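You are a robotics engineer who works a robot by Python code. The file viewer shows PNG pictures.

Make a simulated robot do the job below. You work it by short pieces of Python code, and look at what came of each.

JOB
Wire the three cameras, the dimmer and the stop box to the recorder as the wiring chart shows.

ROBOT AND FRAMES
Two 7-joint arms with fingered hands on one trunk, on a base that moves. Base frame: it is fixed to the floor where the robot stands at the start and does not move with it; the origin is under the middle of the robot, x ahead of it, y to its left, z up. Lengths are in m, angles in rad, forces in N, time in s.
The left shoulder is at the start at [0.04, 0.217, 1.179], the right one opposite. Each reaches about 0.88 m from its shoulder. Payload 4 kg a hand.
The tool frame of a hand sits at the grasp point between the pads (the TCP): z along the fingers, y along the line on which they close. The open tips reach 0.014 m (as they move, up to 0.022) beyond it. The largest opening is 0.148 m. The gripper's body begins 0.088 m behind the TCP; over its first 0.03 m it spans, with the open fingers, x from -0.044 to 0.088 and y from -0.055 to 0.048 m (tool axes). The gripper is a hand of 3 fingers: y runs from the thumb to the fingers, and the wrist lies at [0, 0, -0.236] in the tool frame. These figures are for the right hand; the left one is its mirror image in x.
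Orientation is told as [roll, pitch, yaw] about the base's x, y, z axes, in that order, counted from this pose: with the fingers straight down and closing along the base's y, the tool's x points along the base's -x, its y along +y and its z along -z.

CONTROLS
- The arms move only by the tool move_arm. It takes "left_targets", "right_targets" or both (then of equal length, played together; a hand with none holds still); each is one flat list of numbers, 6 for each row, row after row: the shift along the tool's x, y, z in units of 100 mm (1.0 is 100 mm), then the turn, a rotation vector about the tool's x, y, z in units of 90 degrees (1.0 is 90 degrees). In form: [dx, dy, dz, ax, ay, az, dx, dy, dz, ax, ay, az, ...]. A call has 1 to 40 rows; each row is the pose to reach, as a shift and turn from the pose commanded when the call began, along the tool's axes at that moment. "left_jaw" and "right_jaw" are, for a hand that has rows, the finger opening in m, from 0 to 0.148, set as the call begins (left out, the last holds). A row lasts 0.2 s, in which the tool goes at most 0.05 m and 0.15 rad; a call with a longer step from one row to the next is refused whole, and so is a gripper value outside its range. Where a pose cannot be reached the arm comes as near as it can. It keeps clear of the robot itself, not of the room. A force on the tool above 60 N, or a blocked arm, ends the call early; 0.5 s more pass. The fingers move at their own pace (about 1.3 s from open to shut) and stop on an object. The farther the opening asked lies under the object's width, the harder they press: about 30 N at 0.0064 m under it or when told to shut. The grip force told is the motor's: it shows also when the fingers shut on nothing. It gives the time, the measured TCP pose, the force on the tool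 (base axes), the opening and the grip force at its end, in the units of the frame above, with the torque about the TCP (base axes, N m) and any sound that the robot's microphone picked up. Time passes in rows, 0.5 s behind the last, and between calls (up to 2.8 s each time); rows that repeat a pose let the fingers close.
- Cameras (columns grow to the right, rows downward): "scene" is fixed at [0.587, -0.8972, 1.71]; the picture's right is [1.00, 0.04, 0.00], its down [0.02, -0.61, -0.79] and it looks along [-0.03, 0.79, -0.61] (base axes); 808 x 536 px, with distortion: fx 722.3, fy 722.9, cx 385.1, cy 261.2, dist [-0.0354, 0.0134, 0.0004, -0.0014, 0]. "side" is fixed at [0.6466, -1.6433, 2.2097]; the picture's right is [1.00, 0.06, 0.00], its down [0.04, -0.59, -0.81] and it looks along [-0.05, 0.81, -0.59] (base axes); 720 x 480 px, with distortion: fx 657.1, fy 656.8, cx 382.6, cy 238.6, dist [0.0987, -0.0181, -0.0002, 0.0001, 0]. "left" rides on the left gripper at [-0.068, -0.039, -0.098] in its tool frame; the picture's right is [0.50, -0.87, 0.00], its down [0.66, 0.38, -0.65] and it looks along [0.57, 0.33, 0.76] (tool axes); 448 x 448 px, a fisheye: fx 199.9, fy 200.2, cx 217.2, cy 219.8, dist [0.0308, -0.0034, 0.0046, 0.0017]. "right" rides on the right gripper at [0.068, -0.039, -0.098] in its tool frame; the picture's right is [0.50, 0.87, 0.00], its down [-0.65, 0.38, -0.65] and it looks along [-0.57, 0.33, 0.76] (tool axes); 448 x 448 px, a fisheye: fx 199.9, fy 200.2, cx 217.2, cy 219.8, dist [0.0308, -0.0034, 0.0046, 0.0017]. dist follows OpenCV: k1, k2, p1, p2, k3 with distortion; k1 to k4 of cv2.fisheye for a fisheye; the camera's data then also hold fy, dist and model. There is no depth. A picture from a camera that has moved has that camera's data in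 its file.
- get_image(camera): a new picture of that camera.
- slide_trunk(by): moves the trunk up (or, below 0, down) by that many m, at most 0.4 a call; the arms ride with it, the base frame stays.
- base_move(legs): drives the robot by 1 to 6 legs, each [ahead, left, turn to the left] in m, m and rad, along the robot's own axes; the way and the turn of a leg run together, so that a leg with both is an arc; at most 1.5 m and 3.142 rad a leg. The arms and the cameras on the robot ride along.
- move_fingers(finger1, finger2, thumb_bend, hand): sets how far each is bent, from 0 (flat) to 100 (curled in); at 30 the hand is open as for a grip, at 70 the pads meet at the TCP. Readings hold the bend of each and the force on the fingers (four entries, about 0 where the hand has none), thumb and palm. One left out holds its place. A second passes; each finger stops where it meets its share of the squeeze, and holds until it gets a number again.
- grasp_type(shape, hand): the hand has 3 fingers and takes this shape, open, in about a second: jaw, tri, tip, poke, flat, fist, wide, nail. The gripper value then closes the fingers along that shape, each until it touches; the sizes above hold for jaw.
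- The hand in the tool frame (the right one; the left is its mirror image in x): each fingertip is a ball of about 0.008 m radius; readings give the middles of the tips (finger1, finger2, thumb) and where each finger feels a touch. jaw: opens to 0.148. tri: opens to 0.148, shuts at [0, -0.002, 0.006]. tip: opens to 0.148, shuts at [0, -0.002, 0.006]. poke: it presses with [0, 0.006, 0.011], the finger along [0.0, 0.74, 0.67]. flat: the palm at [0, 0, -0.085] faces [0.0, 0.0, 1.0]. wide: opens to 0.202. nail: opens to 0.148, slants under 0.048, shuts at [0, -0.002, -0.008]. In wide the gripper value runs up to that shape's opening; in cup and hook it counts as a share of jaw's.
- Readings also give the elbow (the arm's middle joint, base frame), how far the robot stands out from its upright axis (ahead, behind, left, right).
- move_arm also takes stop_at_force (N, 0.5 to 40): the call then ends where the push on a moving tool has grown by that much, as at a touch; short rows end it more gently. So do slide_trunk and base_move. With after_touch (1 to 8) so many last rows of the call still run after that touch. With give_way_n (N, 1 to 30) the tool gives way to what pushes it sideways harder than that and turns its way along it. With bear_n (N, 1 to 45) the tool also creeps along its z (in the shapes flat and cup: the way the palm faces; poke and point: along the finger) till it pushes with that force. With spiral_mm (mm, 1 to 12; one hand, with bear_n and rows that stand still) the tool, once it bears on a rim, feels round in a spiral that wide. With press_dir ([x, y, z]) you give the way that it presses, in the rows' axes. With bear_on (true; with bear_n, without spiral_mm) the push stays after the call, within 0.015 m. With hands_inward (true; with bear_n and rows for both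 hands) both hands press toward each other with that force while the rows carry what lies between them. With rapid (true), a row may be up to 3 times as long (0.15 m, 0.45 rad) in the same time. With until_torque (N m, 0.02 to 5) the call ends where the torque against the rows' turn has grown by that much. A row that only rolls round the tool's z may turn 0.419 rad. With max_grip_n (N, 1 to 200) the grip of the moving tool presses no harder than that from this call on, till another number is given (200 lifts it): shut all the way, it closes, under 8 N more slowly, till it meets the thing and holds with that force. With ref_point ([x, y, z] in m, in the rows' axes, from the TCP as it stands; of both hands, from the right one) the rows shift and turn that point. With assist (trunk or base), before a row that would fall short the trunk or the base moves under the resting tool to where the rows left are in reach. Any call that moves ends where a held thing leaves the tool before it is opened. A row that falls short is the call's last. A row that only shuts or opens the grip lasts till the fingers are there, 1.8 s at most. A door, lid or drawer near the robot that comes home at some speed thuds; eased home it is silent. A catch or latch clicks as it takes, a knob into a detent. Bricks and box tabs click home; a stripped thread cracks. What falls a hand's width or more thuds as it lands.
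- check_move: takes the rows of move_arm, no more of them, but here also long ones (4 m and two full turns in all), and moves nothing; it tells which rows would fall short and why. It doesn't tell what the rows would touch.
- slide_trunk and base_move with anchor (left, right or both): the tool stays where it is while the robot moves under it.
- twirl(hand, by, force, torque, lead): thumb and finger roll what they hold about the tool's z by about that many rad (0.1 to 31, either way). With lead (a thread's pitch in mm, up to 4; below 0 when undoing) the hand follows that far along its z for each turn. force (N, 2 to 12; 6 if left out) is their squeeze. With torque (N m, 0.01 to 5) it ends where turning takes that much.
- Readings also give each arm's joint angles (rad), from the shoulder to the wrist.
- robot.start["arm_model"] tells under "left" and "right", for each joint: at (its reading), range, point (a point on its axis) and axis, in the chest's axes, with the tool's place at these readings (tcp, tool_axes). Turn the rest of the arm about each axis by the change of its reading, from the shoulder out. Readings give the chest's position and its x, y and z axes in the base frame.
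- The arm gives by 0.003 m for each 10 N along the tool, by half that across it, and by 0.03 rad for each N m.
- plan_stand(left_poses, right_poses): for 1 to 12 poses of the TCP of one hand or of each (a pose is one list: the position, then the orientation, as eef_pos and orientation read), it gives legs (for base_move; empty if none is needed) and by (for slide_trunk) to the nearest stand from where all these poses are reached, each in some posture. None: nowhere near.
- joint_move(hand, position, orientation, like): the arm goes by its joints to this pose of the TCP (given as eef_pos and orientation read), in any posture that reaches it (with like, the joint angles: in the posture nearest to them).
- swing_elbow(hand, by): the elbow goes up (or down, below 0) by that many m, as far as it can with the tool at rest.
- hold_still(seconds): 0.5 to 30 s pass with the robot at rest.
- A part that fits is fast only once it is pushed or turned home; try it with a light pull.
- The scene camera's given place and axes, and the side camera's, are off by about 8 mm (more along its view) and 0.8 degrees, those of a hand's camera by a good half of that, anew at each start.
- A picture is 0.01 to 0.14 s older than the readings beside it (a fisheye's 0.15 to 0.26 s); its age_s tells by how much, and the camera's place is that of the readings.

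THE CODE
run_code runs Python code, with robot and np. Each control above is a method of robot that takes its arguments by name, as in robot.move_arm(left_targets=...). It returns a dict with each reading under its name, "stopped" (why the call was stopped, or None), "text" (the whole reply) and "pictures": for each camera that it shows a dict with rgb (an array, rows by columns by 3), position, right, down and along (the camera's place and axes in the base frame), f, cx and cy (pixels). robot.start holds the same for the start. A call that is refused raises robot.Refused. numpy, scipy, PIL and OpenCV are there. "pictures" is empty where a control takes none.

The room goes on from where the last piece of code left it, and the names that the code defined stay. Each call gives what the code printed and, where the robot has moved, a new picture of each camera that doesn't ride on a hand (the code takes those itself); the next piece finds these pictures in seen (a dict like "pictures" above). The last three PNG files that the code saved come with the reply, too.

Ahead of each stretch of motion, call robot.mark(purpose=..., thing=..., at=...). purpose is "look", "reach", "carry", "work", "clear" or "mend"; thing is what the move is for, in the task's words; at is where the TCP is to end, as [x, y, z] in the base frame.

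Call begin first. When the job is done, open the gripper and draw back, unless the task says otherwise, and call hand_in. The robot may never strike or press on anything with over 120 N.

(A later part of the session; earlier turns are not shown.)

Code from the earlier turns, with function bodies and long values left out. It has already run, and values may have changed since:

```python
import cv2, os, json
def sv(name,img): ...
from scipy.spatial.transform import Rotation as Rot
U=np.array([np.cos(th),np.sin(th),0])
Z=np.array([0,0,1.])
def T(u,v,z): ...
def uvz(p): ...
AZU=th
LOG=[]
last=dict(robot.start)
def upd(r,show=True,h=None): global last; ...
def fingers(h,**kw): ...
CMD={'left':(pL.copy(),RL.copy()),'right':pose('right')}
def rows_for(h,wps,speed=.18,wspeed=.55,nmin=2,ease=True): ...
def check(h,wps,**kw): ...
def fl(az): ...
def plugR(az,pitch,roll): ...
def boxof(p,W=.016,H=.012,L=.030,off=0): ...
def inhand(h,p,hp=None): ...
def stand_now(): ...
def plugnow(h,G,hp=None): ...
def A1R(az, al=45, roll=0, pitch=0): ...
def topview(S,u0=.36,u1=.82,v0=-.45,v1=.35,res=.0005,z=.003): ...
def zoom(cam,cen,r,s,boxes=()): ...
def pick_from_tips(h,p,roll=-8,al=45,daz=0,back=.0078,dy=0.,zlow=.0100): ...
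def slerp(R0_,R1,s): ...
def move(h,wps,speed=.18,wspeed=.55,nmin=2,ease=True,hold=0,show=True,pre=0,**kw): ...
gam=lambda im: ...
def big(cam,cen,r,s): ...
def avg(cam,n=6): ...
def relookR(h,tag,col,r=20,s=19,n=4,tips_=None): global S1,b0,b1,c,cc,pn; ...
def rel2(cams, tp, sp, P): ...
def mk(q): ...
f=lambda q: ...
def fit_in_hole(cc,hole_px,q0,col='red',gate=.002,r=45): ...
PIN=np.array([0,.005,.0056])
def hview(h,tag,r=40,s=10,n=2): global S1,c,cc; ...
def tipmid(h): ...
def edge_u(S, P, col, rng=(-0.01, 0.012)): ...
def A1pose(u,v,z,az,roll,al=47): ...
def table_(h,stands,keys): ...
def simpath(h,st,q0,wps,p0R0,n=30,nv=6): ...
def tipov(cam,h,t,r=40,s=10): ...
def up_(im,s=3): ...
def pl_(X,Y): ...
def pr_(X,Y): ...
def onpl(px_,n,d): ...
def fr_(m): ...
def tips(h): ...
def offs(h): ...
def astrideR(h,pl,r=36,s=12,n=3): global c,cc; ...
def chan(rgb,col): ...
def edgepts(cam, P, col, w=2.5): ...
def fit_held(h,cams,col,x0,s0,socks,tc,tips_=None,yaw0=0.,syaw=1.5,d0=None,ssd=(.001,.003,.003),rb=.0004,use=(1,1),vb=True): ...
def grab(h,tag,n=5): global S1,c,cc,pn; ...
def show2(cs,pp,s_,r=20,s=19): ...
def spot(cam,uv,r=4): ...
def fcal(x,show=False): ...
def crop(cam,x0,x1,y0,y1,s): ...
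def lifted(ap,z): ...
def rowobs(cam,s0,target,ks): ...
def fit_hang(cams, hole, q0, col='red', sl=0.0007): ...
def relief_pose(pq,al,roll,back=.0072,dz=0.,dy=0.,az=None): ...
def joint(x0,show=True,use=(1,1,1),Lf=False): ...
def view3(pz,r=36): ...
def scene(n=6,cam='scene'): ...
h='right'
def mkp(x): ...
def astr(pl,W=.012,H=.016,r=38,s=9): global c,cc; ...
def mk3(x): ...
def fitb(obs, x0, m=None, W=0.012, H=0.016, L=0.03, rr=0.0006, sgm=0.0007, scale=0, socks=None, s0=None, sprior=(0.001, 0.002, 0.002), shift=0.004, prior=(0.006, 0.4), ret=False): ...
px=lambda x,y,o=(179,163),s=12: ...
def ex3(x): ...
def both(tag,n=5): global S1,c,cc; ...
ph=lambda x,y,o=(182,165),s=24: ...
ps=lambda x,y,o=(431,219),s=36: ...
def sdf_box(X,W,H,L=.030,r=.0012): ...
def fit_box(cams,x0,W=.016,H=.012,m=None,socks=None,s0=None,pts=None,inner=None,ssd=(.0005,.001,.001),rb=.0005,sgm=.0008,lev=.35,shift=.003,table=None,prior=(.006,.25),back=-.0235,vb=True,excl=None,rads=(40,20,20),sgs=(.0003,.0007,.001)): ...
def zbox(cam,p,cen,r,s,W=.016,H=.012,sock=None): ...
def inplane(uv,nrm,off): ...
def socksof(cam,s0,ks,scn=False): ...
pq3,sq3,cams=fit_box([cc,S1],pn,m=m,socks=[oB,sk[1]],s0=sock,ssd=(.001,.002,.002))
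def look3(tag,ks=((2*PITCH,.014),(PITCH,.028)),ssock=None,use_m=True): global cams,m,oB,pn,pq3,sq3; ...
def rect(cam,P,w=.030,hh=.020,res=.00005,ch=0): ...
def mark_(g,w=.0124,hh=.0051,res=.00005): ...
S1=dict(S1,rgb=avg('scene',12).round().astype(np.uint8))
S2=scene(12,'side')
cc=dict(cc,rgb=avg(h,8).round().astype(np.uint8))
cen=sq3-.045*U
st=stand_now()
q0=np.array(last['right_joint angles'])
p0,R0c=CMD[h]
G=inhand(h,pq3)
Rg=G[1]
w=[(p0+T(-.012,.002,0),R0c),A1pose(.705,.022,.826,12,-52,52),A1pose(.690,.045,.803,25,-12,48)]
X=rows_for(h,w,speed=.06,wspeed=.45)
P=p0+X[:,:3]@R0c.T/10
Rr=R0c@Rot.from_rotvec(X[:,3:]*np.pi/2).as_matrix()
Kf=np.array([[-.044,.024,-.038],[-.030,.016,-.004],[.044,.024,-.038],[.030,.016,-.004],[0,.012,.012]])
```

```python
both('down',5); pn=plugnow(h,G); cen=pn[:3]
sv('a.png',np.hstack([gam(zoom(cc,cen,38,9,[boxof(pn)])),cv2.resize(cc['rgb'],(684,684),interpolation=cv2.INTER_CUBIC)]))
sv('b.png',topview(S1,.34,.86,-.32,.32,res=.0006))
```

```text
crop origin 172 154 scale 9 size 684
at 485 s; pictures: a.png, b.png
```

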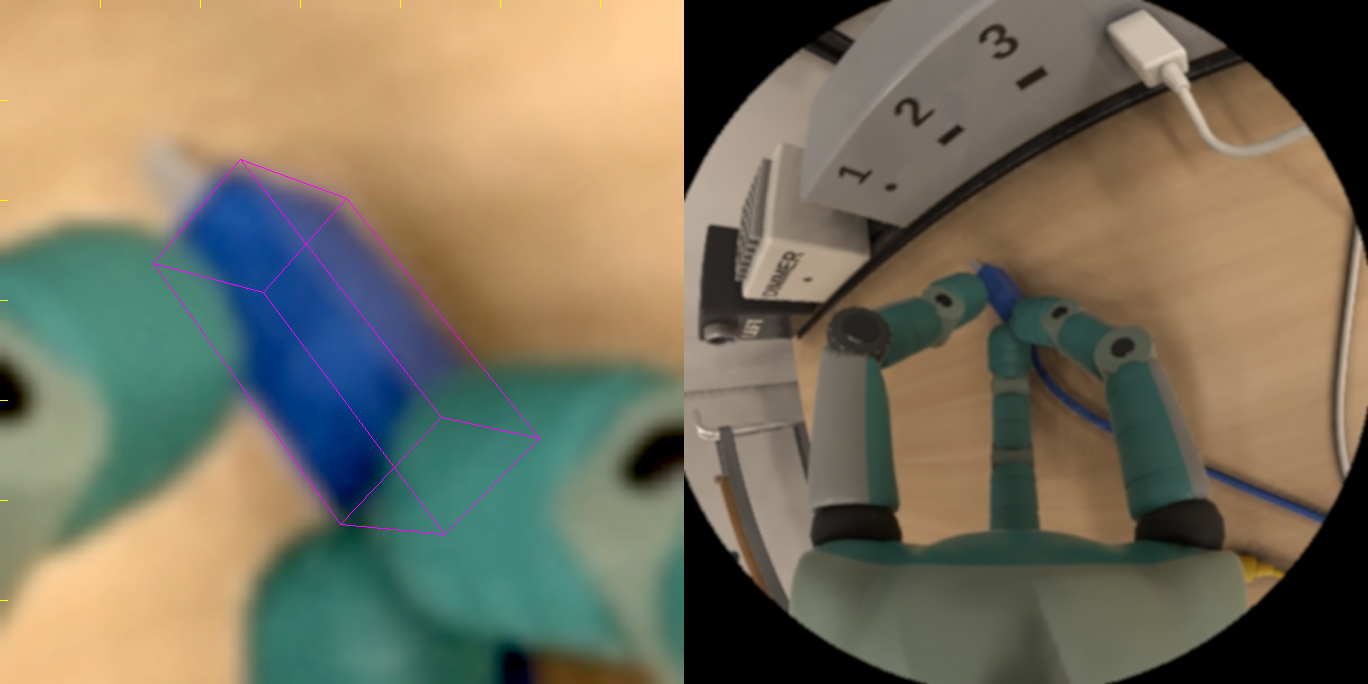

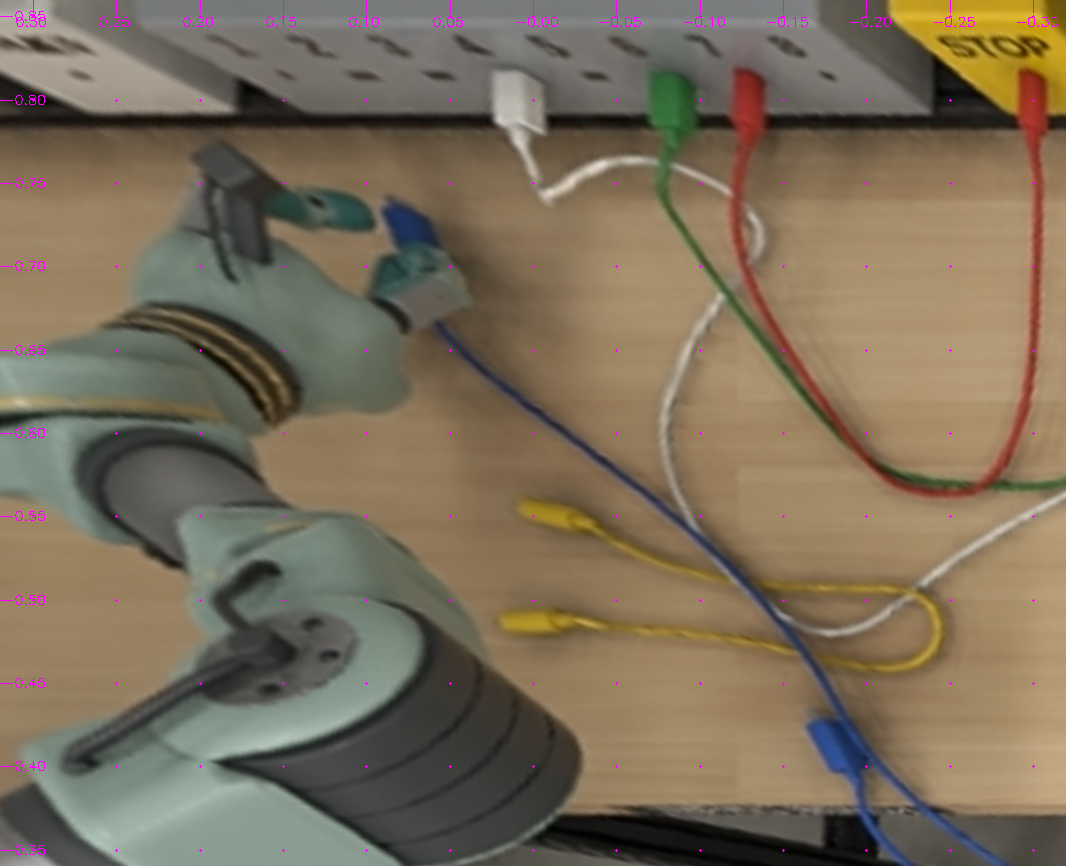

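```python
pe=np.r_[pn[:5],pn[5]-np.pi/2]
Sx=dict(S1,position=S1['position']-np.array([-2.2,0,-.6])/1000)
pq4,_,cams=fit_box([cc,Sx],pe,W=.012,H=.016,shift=.0012,pts=[{'TRt':(172+163/9-.5,154+133/9-.5),'TLt':(172+137/9-.5,154+160/9-.5)},None])
print('lowest',boxof(pq4,.012,.016)[:,2].min())
sv('a.png',np.hstack([zbox(cams[0],pq4,pq4[:3],30,11,.012,.016),zbox(cams[1],pq4,pq4[:3],15,22,.012,.016)]))
pt,Rt=CMD[h]; print(((pt+np.array(last['right_fingertips'])@Rt.T-pq4[:3])@plugR(*pq4[3:])*1e3).round(1))
```

```text
centre [0.7132 0.0589 0.7924] az 24.4 pitch -3.0 roll -1.5 sd [1.  2.3 2.4] bias [-0.26 -0.33] pts [87, 39] rms 0.23 pinch None shift [ 1.2 -0.1 -0.2]
lowest 0.7834923290834633
crop origin 178 161 scale 11 size 660 
crop origin 409 223 scale 22 size 660 
[[-27.7  -5.7   9.1]
 [-24.7   7.8   7.5]
 [ -8.9   0.2  30.4]]
at 485 s; pictures: a.png
```

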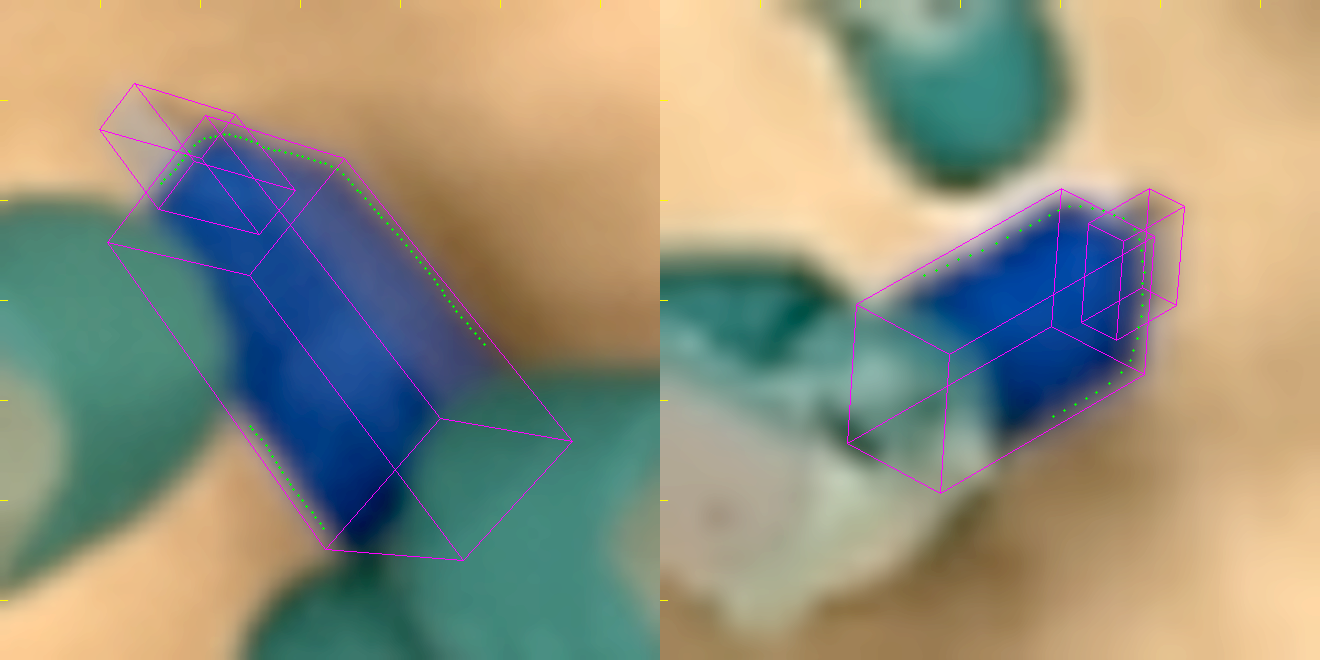

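```python
p0,R0c=CMD[h]
r=move(h,[(p0-Z*.0048,R0c)],speed=.012,hold=3); print(uvz(last['right_mean force']).round(1)); tips(h)
fingers(h,finger1=66,finger2=66,thumb_bend=61)
```

```text
t 485.9 right uvz [0.6884 0.047  0.8063] F [ 0.8  0.5 -0.7] w 0.0129 gf 4.2 q [ 0.96  0.84 -1.4   1.82  0.6  -1.   -2.02]
  rows 6 err mm [-0.2  0.9  0.8] rot [-0.004 -0.     0.002]
[ 0.  -0.1 -0.6]
bend [71.0, 68.0, 62.0] rho [0.006  0.0116 0.0235] z [0.0056 0.0074 0.0064] ff [3.9, 3.5, 0.0, 0.1, 0.0, 0.1] sep 13.9 touch [[-0.0006, 0.0076, 0.0118], [-0.0066, 0.005, 0.0142], None]
bend [66.0, 66.0, 61.0] rho [0.0159 0.0154 0.0247] z [0.0062 0.0069 0.0058] ff [0.0, 0.0, 0.1, 0.0, 0.0, 0.0] sep 27.2 touch None
at 487 s; pictures: scene, side
```

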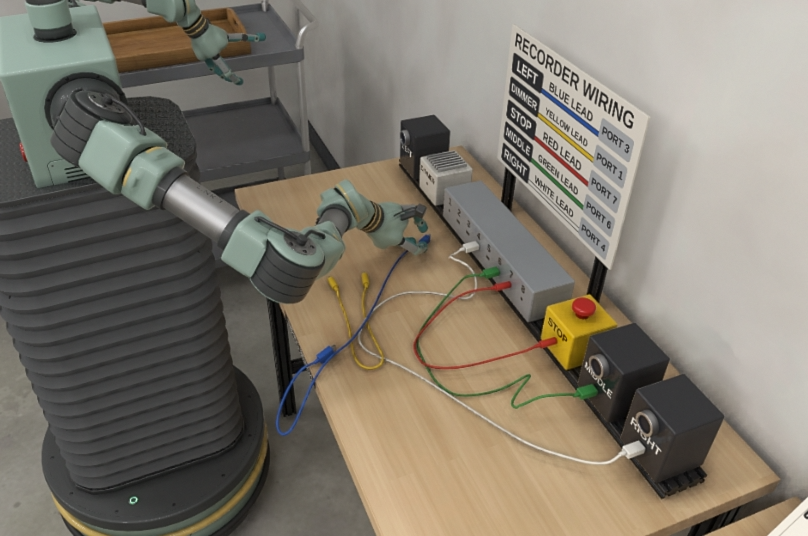

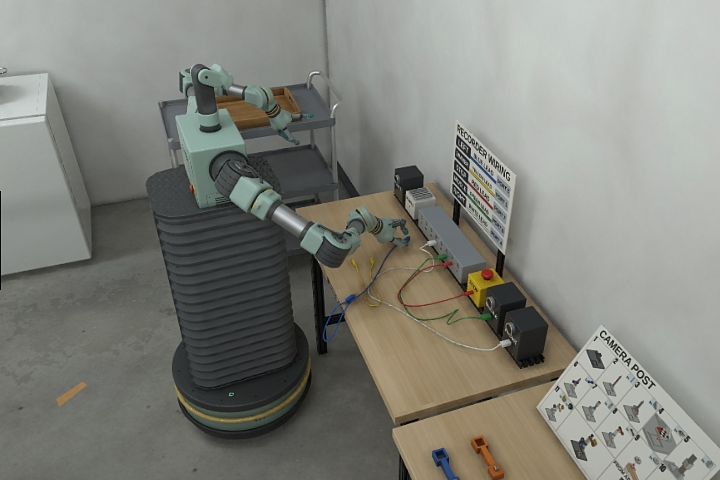

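```python
both('down2',6); pe=pq4.copy(); pe[2]=.788; pe[4:]=0
Sx=dict(S1,position=S1['position']-np.array([-1.2,0,-.7])/1000)
sv('b.png',np.hstack([gam(zoom(cc,pe[:3]-.008*fl(pe[3])[0],38,9,[boxof(pe,.012,.016)])),gam(zoom(Sx,pe[:3],19,18,[boxof(pe,.012,.016)]))]))
pq5,_,cams=fit_box([cc,Sx],pe,W=.012,H=.016,shift=.0012)
print('lowest',boxof(pq5,.012,.016)[:,2].min())
sv('a.png',np.hstack([zbox(cams[0],pq5,pq5[:3],30,11,.012,.016),zbox(cams[1],pq5,pq5[:3],15,22,.012,.016)]))
pt,Rt=CMD[h]; print(((pt+np.array(last['right_fingertips'])@Rt.T-pq5[:3])@plugR(*pq5[3:])*1e3).round(1))
```

```text
crop origin 176 161 scale 9 size 684 
crop origin 405 221 scale 18 size 684 
centre [0.7123 0.0586 0.7856] az 34.4 pitch -1.0 roll 2.1 sd [1.  2.3 1.5] bias [-0.44 -0.32] pts [117, 35] rms 0.21 pinch None shift [ 0.3 -0.2 -0.2]
lowest 0.7771587971048272
crop origin 180 163 scale 11 size 660 
crop origin 409 226 scale 22 size 660 
[[-30.4 -11.5  12.4]
 [-24.5  14.4   6.5]
 [ -6.1   3.9  33.8]]
at 487 s; pictures: b.png, a.png
```

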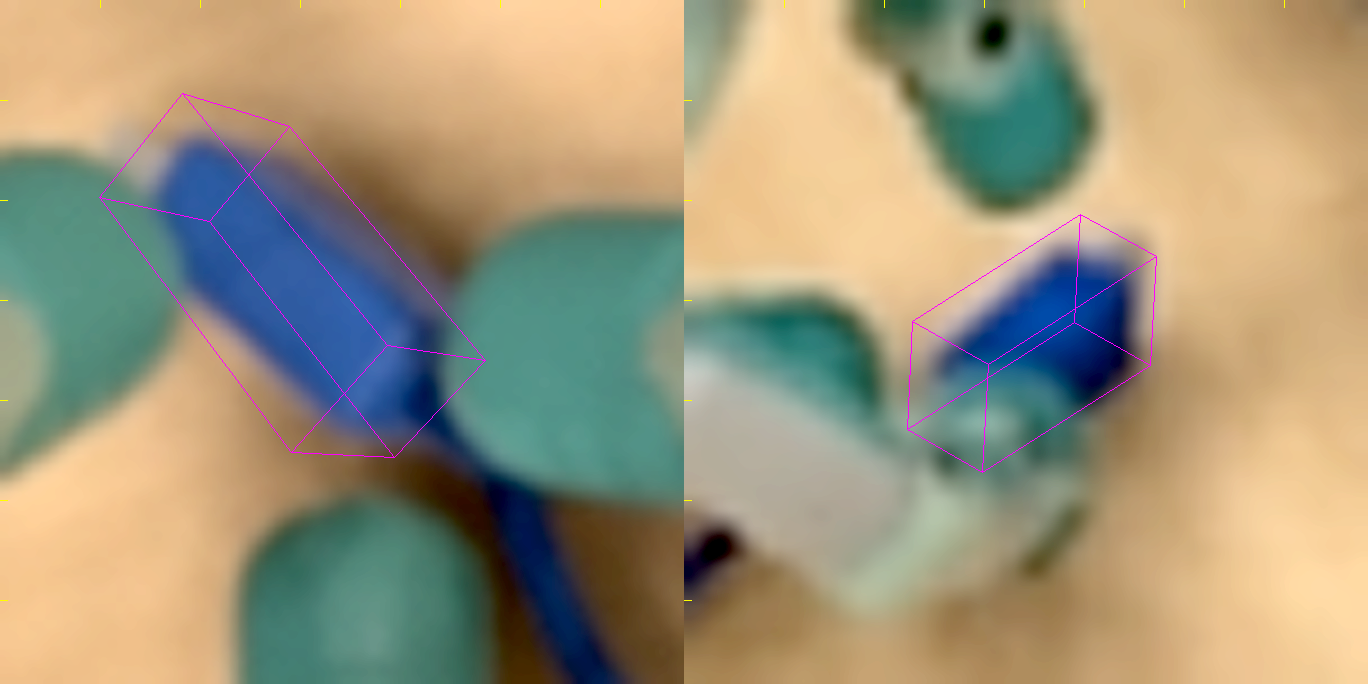

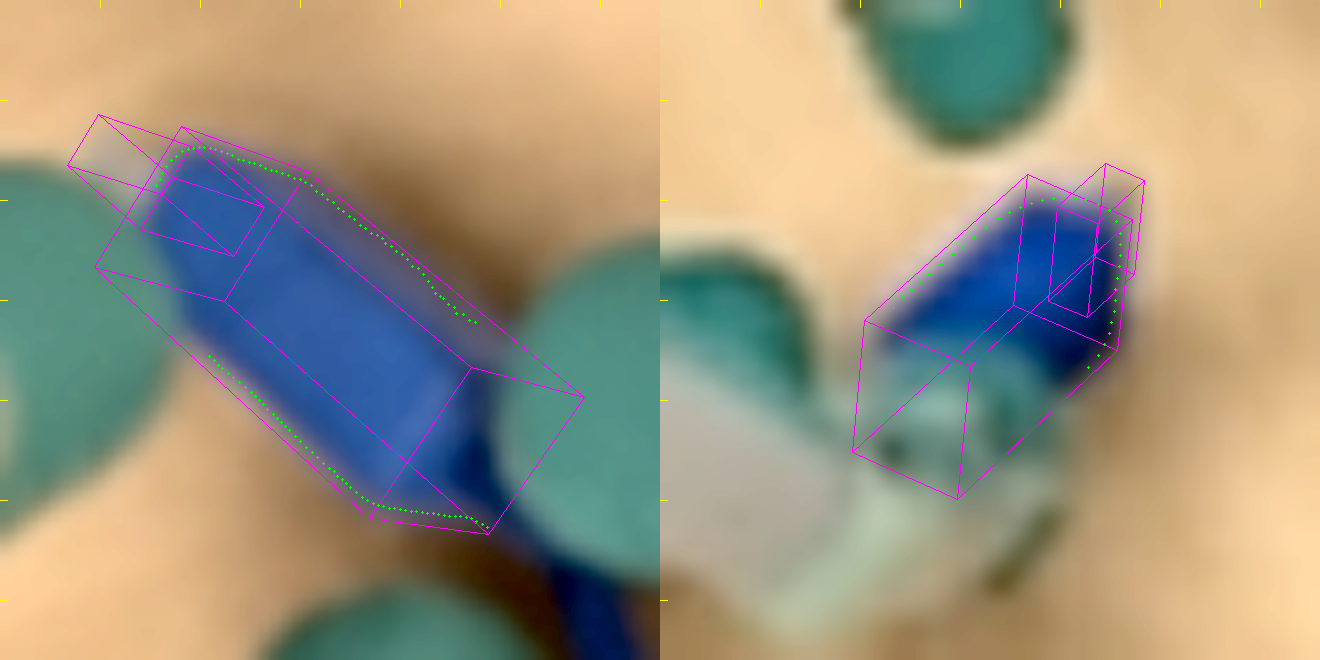

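```python
pb=np.r_[pq5[:3],AZU+np.radians(34),0,0]
tsave=last['right_fingertips']; last['right_fingertips']=[[0.0131, 0.008, 0.006], [-0.0131, 0.008, 0.0062],tsave[2]]
pt,Rt=pick_from_tips(h,pb,roll=0,al=45,back=.0095,dy=.0008,zlow=.0088)
last['right_fingertips']=tsave; print(uvz(pt),uvz(CMD[h][0]))
robot.mark(purpose='mend',thing='blue lead plug, new grip',at=[float(a) for a in pt])
r=move(h,[(pt+Z*.003,slerp(CMD[h][1],Rt,.9)),(pt,Rt)],speed=.015,wspeed=.3,hold=4)
print(uvz(last['right_mean force']).round(1),uvz(last['right_torque']).round(3)); tips(h)
```

```text
[0.6918 0.0457 0.7975] [0.6886 0.0461 0.8055]
t 489.6 right uvz [0.6915 0.0466 0.7981] F [ 0.1 -0.   1. ] w 0.0201 gf 0.9 q [ 1.11  0.88 -1.57  1.65  0.98 -0.6  -2.44]
  rows 9 err mm [-0.3  0.9  0.6] rot [ 0.001 -0.003 -0.004]
[-0.1 -0.1  0.1] [-0.009  0.004  0.   ]
bend [66.0, 66.0, 61.0] rho [0.0153 0.0154 0.0247] z [0.0058 0.0069 0.0058] ff [0.5, 0.3, 0.1, 0.0, 0.1, 0.0] sep 27.1 touch [[0.0109, 0.0112, 0.0148], [-0.01, 0.0108, 0.0148], None]
at 490 s; pictures: scene, side
```

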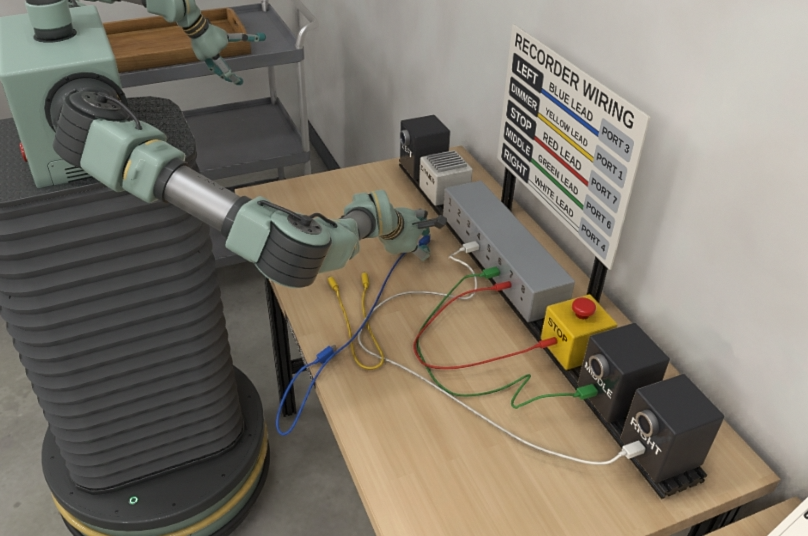

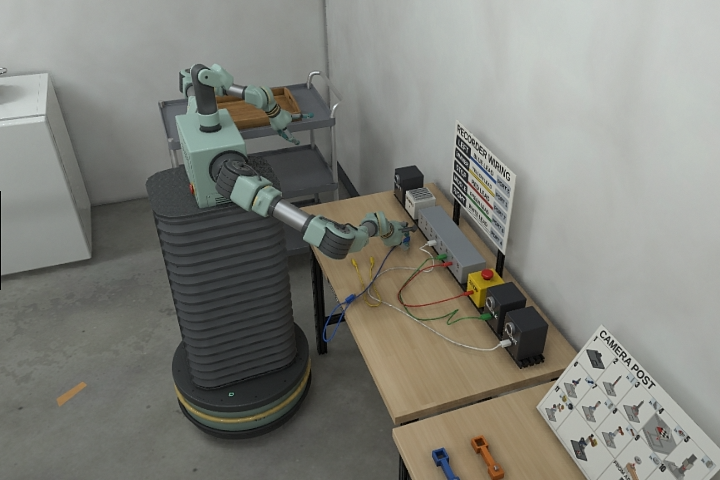

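```python
def strad(pb,shiftS=(-1.2,0,-.7)):
    global pq5,cams
    both('strad',6); Sx=dict(S1,position=S1['position']-np.array(shiftS)/1000)
    pq5,_,cams=fit_box([cc,Sx],pb,W=.012,H=.016,shift=.0012,prior=(.006,.1))
    print('lowest',boxof(pq5,.012,.016)[:,2].min())
    cen=pq5[:3]-.008*fl(pq5[3])[0]
    sv('a.png',np.hstack([zbox(cams[0],pq5,cen,38,9,.012,.016),zbox(cams[1],pq5,cen,19,18,.012,.016)]))
    pt,Rt=CMD[h]; print(((pt+np.array(last['right_fingertips'])@Rt.T-pq5[:3])@plugR(pq5[3],0,0)*1e3).round(1))
strad(pb)
```

```text
centre [0.7107 0.0587 0.786 ] az 36.7 pitch -2.3 roll 0.8 sd [1.2 1.8 2. ] bias [-0.15 -0.43] pts [123, 29] rms 0.24 pinch None shift [ 2.2 -0.3 -0.3]
lowest 0.7773516103361389
crop origin 177 160 scale 9 size 684 
crop origin 403 224 scale 18 size 684 
[[-24.6 -12.5   2.3]
 [-22.4  14.6   1.7]
 [ -1.4  -0.   24.9]]
at 490 s; pictures: a.png
```

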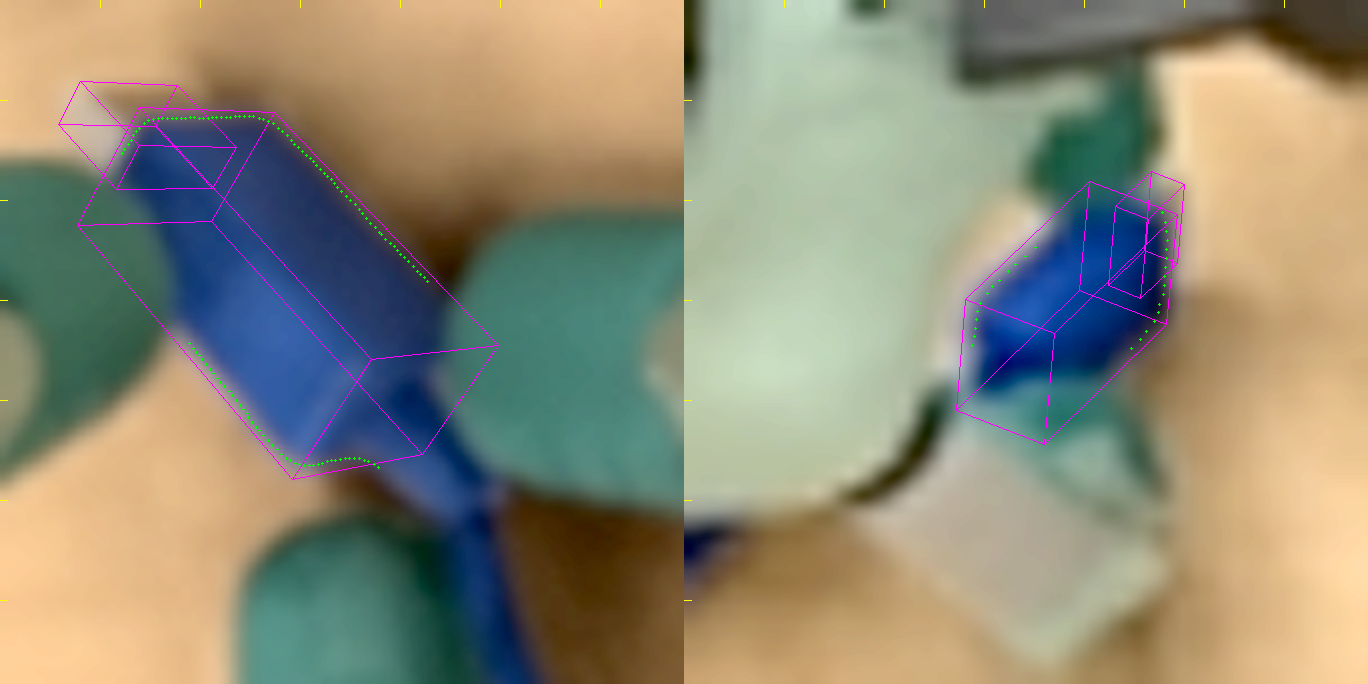

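```python
f_,l_=fl(AZU+np.radians(35.5)); m=CMD[h][0]+CMD[h][1]@PIN; Rt=A1R(35.5,45,0); pt=m-Rt@PIN+Z*.0004-f_*.0018
r=move(h,[(pt,Rt)],speed=.008,wspeed=.1,hold=2); print(uvz(last['right_mean force']).round(1)); tips(h)
fingers(h,finger1=71,finger2=71); offs(h)
```

```text
t 490.9 right uvz [0.6908 0.0461 0.7985] F [0.9 0.8 0.8] w 0.0213 gf 0.6 q [ 1.13  0.88 -1.59  1.64  1.03 -0.56 -2.5 ]
  rows 4 err mm [0.5 1.5 0.6] rot [-0.001 -0.002 -0.005]
[0.6 0.6 1.2]
bend [66.0, 66.0, 61.0] rho [0.0168 0.0161 0.0247] z [0.0038 0.0065 0.0058] ff [0.9, 0.5, 0.1, 0.1, 0.0, 0.0] sep 28.6 touch [[0.0156, 0.0158, 0.0097], [-0.0107, 0.0112, 0.0154], None]
bend [69.0, 68.0, 61.0] rho [0.0106 0.0124 0.0247] z [0.0053 0.0065 0.0058] ff [0.8, 0.3, 0.0, 0.0, 0.0, 0.0] sep 21.2 touch [[0.0032, 0.003, 0.0059], None, None]
touch [[0.0032, 0.003, 0.0059], None]
at 492 s; pictures: scene, side
```

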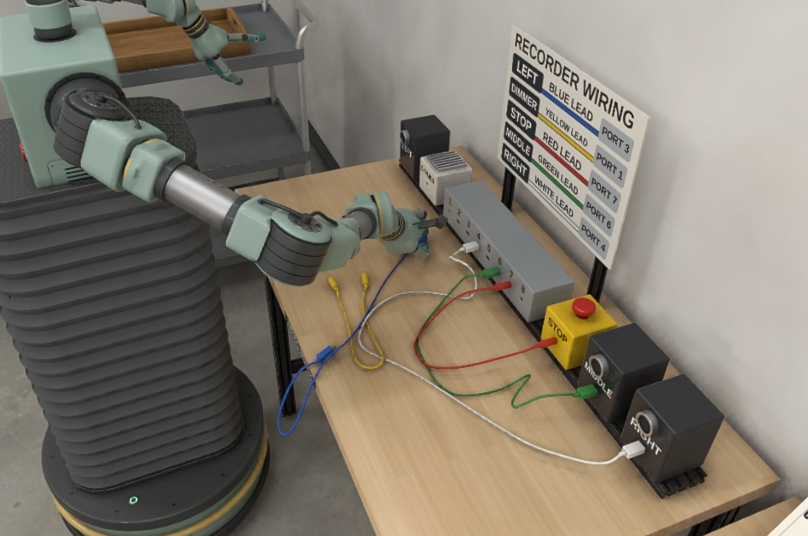

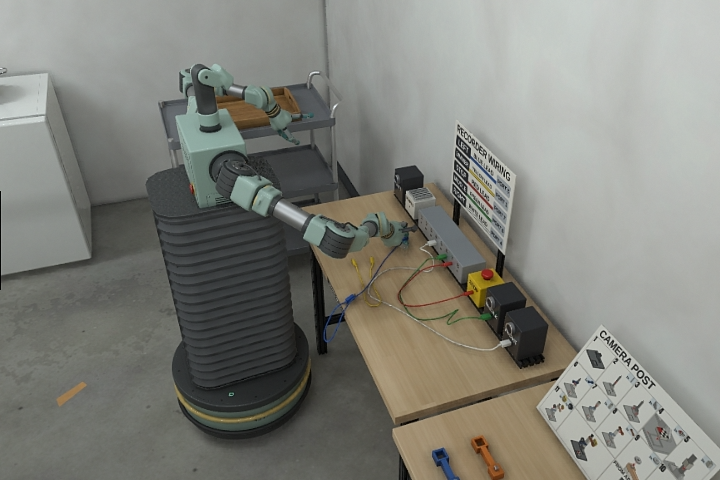

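```python
strad(pq5)
```

```text
centre [0.7086 0.0618 0.7907] az 48.1 pitch -3.3 roll -6.6 sd [1.7 2.  5.2] bias [0.   0.11] pts [83, 6] rms 0.30 pinch None shift [ 0.6 -0.2 -0.2]
lowest 0.7811993379551089
crop origin 170 161 scale 9 size 684 
crop origin 401 221 scale 18 size 684 
[[-25.7  -8.1   1.2]
 [-22.2  12.7  -1.5]
 [ -3.9  -2.5  20.6]]
at 493 s; pictures: a.png
```

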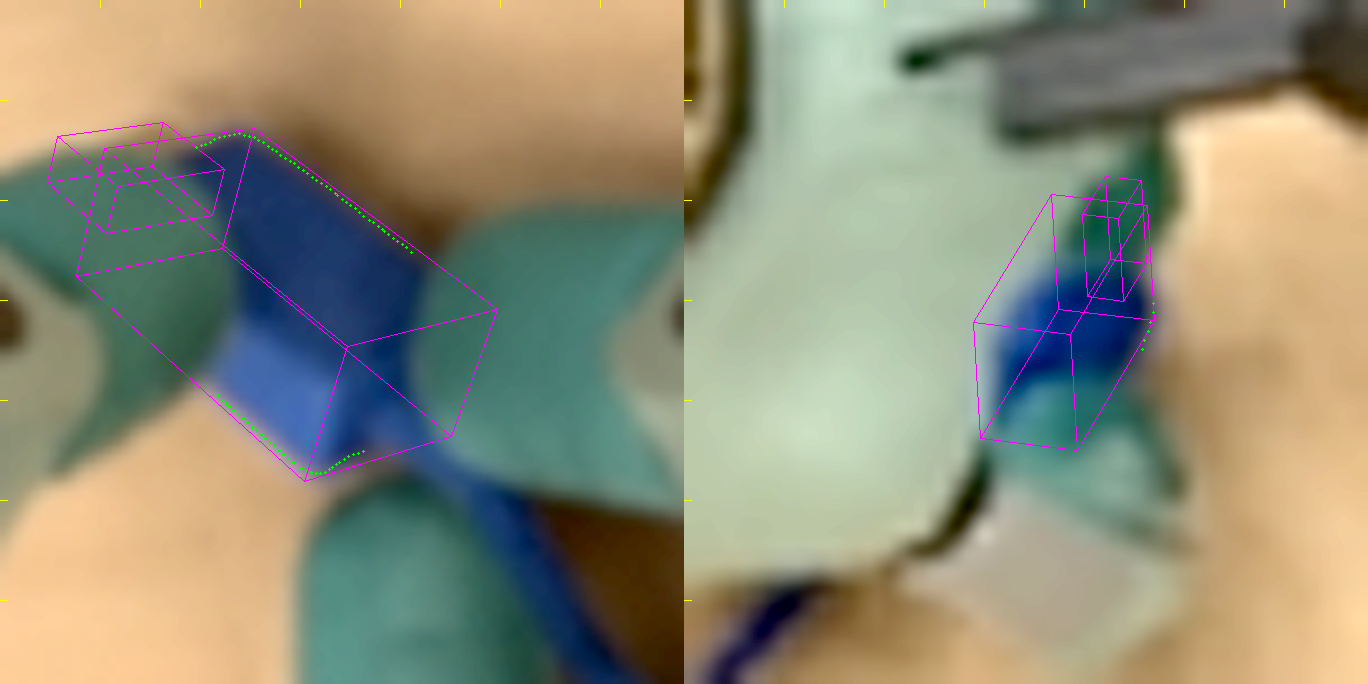

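```python
r=upd(robot.hold_still(seconds=.6),show=False); print(uvz(last['right_mean force']).round(2)); tips(h); offs(h)
```

```text
[0.28 0.02 0.26]
bend [70.0, 68.0, 61.0] rho [0.0085 0.0112 0.0247] z [0.0059 0.007  0.0058] ff [1.1, 0.8, 0.0, 0.1, 0.0, 0.0] sep 19.0 touch [[0.0026, 0.0036, 0.0073], [-0.0039, 0.0021, 0.0081], None]
tips [[8.5, 0.7, 5.9], [-10.0, 5.0, 7.0]] touch-centre [0.1 0.  1.3] below axis 0.9 F [ 0.2 -0.4 -0.6]
at 493 s; pictures: scene, side
```

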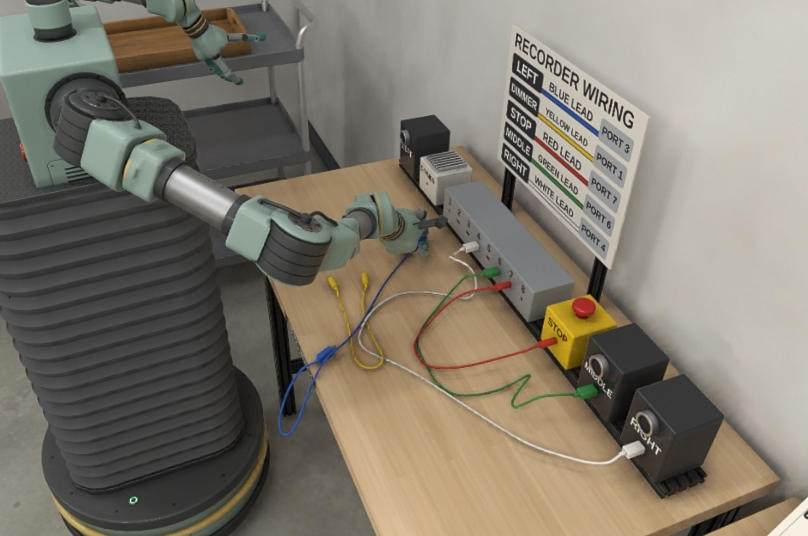

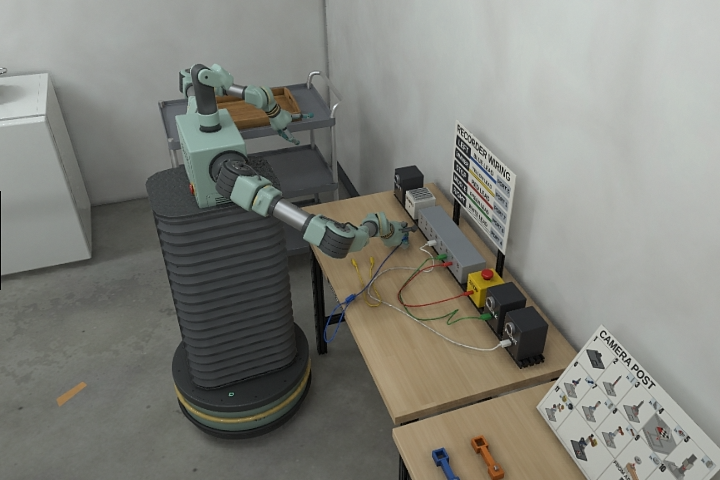

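```python
strad(pq5)
sv('b.png',gam(zoom(cc,pq5[:3]-.015*fl(pq5[3])[0],40,14)))
```

```text
centre [0.7077 0.0611 0.7934] az 51.0 pitch -1.1 roll -7.5 sd [2.  3.2 4.7] bias [0.03 0.08] pts [67, 3] rms 0.13 pinch None shift [ 0.5 -0.1 -0.1]
lowest 0.7843686940701007
crop origin 169 162 scale 9 size 684 
crop origin 401 221 scale 18 size 684 
[[-22.4  -6.   -0.1]
 [-19.7  12.5  -3.9]
 [ -2.9  -2.4  17.9]]
crop origin 174 165 scale 14 size 1120
at 493 s; pictures: a.png, b.png
```

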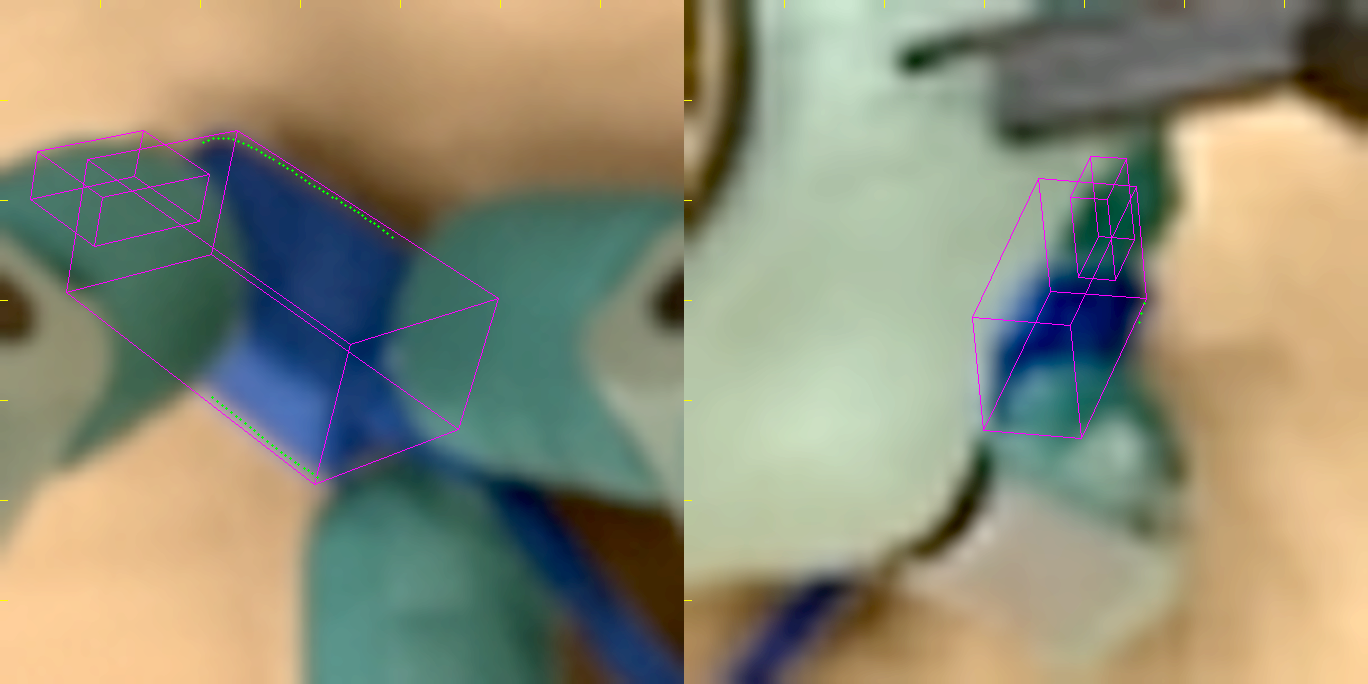

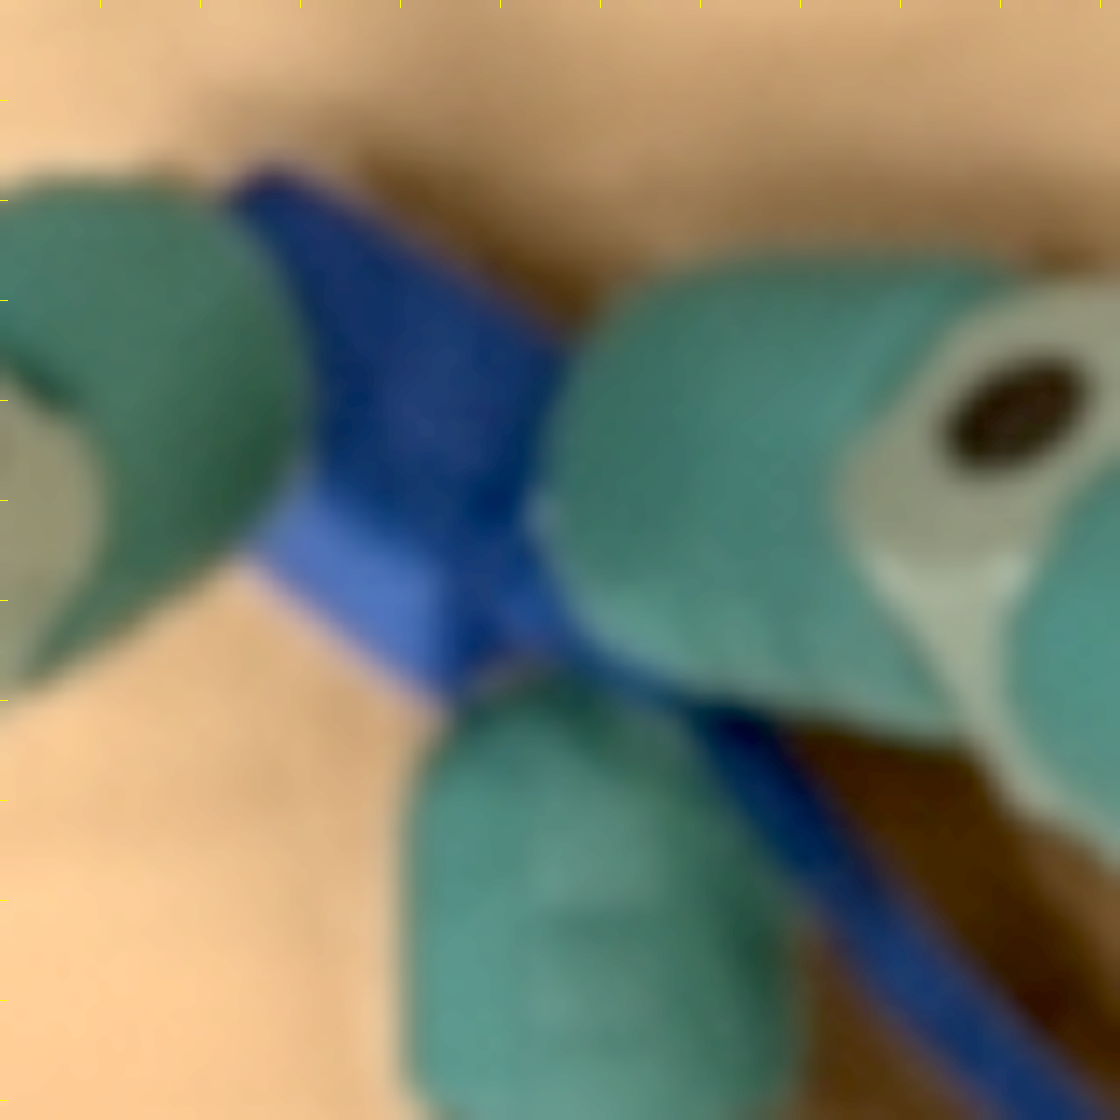

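```python
fingers(h,finger1=66,finger2=66); print(last['right_fingertips'],uvz(last['right_contact_force']))
```

```text
bend [66.0, 67.0, 61.0] rho [0.0149 0.0136 0.0247] z [0.0057 0.0059 0.0058] ff [0.0, 0.2, 0.0, 0.0, 0.0, 0.0] sep 26.2 touch None
[[0.0139, 0.0054, 0.0057], [-0.0123, 0.0058, 0.0059], [-0.0001, -0.0247, 0.0058]] [ 0.1599  0.3667 -0.1   ]
at 494 s; pictures: scene, side
```

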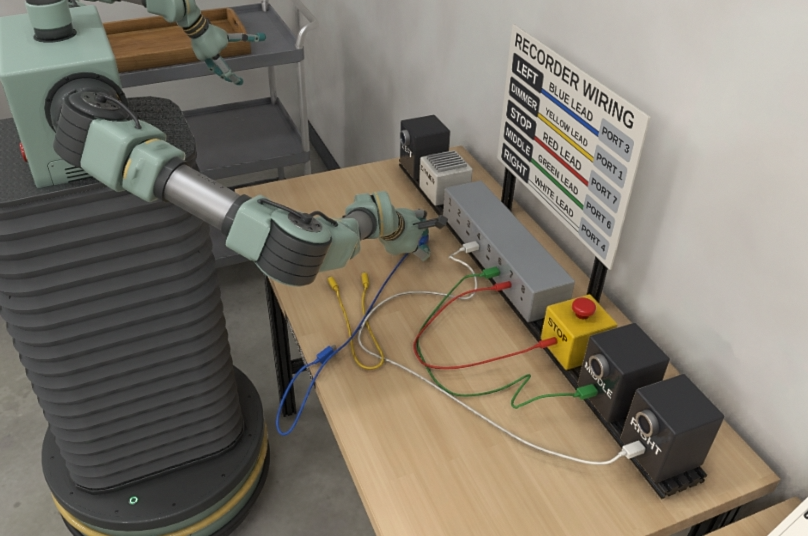

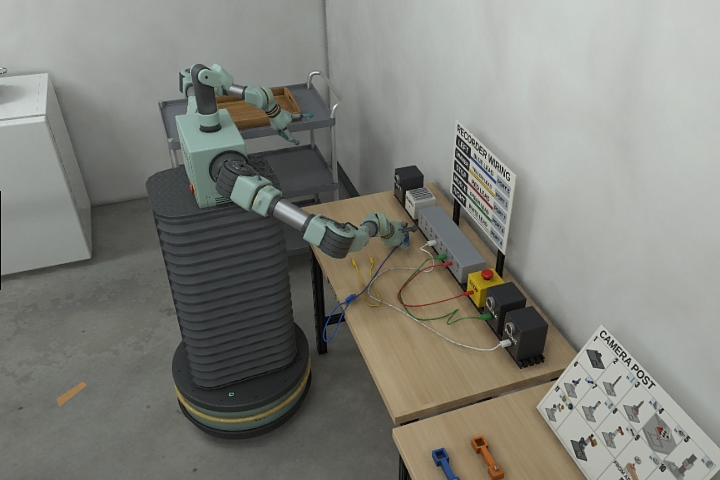

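```python
strad(np.r_[T(.7095,.060,.7865),AZU+np.radians(46),0,0],shiftS=(0.5,0,-.8))
```

```text
centre [0.7108 0.0607 0.7867] az 47.1 pitch -3.3 roll 1.6 sd [1.1 1.9 1.7] bias [-0.03 -0.41] pts [117, 25] rms 0.23 pinch None shift [-0.1 -0.2 -0.3]
lowest 0.7776476726254679
crop origin 174 157 scale 9 size 684 
crop origin 403 223 scale 18 size 684 
[[-28.3  -9.6   3.4]
 [-23.2  16.1   3. ]
 [ -4.6  -0.2  24.6]]
at 494 s; pictures: a.png
```

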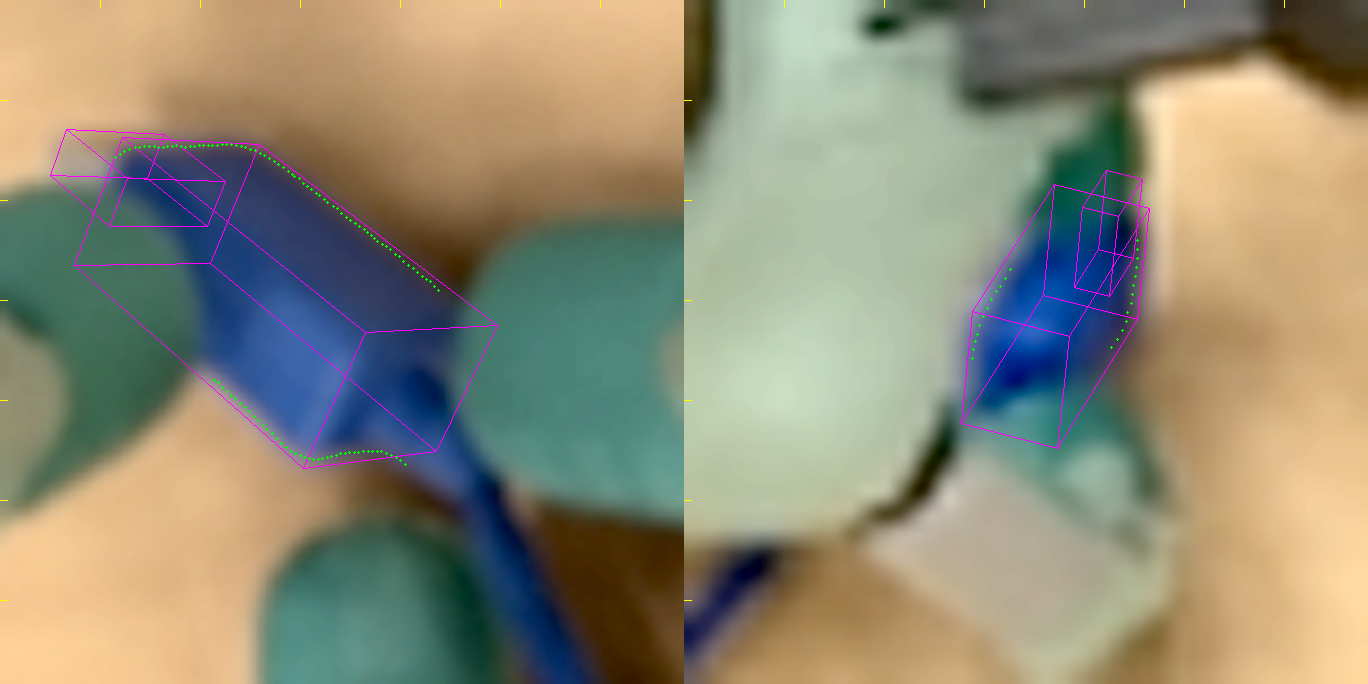

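```python
st=stand_now(); q0=np.array(last['right_joint angles']); print(q0)
pb=np.r_[pq5[:3],AZU+np.radians(47),0,0]
tsave=last['right_fingertips']; last['right_fingertips']=[[0.0131, 0.008, 0.006], [-0.0131, 0.008, 0.0062],tsave[2]]
for daz in(0,4,7):
    pt,Rt=pick_from_tips(h,pb,roll=0,al=45,daz=daz,back=.0092,dy=.0005,zlow=.0097)
    print(daz,uvz(pt)); simpath(h,st,q0,[(pt+Z*.002,Rt),(pt,Rt)],CMD[h]); print(check(h,[(pt+Z*.002,Rt),(pt,Rt)])[:120].replace('\n',' '))
last['right_fingertips']=tsave
```

```text
[ 1.127  0.885 -1.592  1.641  1.026 -0.565 -2.499]
0 [0.6941 0.0436 0.7984]
  end [ 1.62  0.72 -2.44  1.5   0.93  0.07 -2.45] sign [1 1 1 1 1 1] step 0.06 min|q6| [0.01 0.02 0.01 0.01 0.01 0.  ] margin [0.11 0.02 0.11 0.12 0.02 0.08] err 0.0114 T 0.4
every row is in reach right fingertips at the last pose, as now bent (base frame): [[0.632, 0.314, 0.791], [0.607, 0.323
4 [0.6941 0.0437 0.7984]
  end [ 1.63  0.69 -2.48  1.45  0.56  0.18 -2.16] sign [1 1 1 1 1 1] step 0.13 min|q6| [0.01 0.03 0.01 0.01 0.02 0.04] margin [0.02 0.02 0.03 0.03 0.02 0.02] err 0.0181 T 0.5
every row is in reach right fingertips at the last pose, as now bent (base frame): [[0.632, 0.315, 0.791], [0.607, 0.322
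7 [0.694  0.0437 0.7984]
  end [ 1.62  0.7  -2.45  1.41  0.29  0.24 -1.97] sign [1 1 1 1 1 1] step 0.17 min|q6| [0.03 0.03 0.03 0.02 0.03 0.03] margin [0.02 0.02 0.02 0.02 0.02 0.02] err 0.0214 T 0.6
every row is in reach right fingertips at the last pose, as now bent (base frame): [[0.632, 0.316, 0.791], [0.607, 0.322
at 494 s; pictures: scene, side
```

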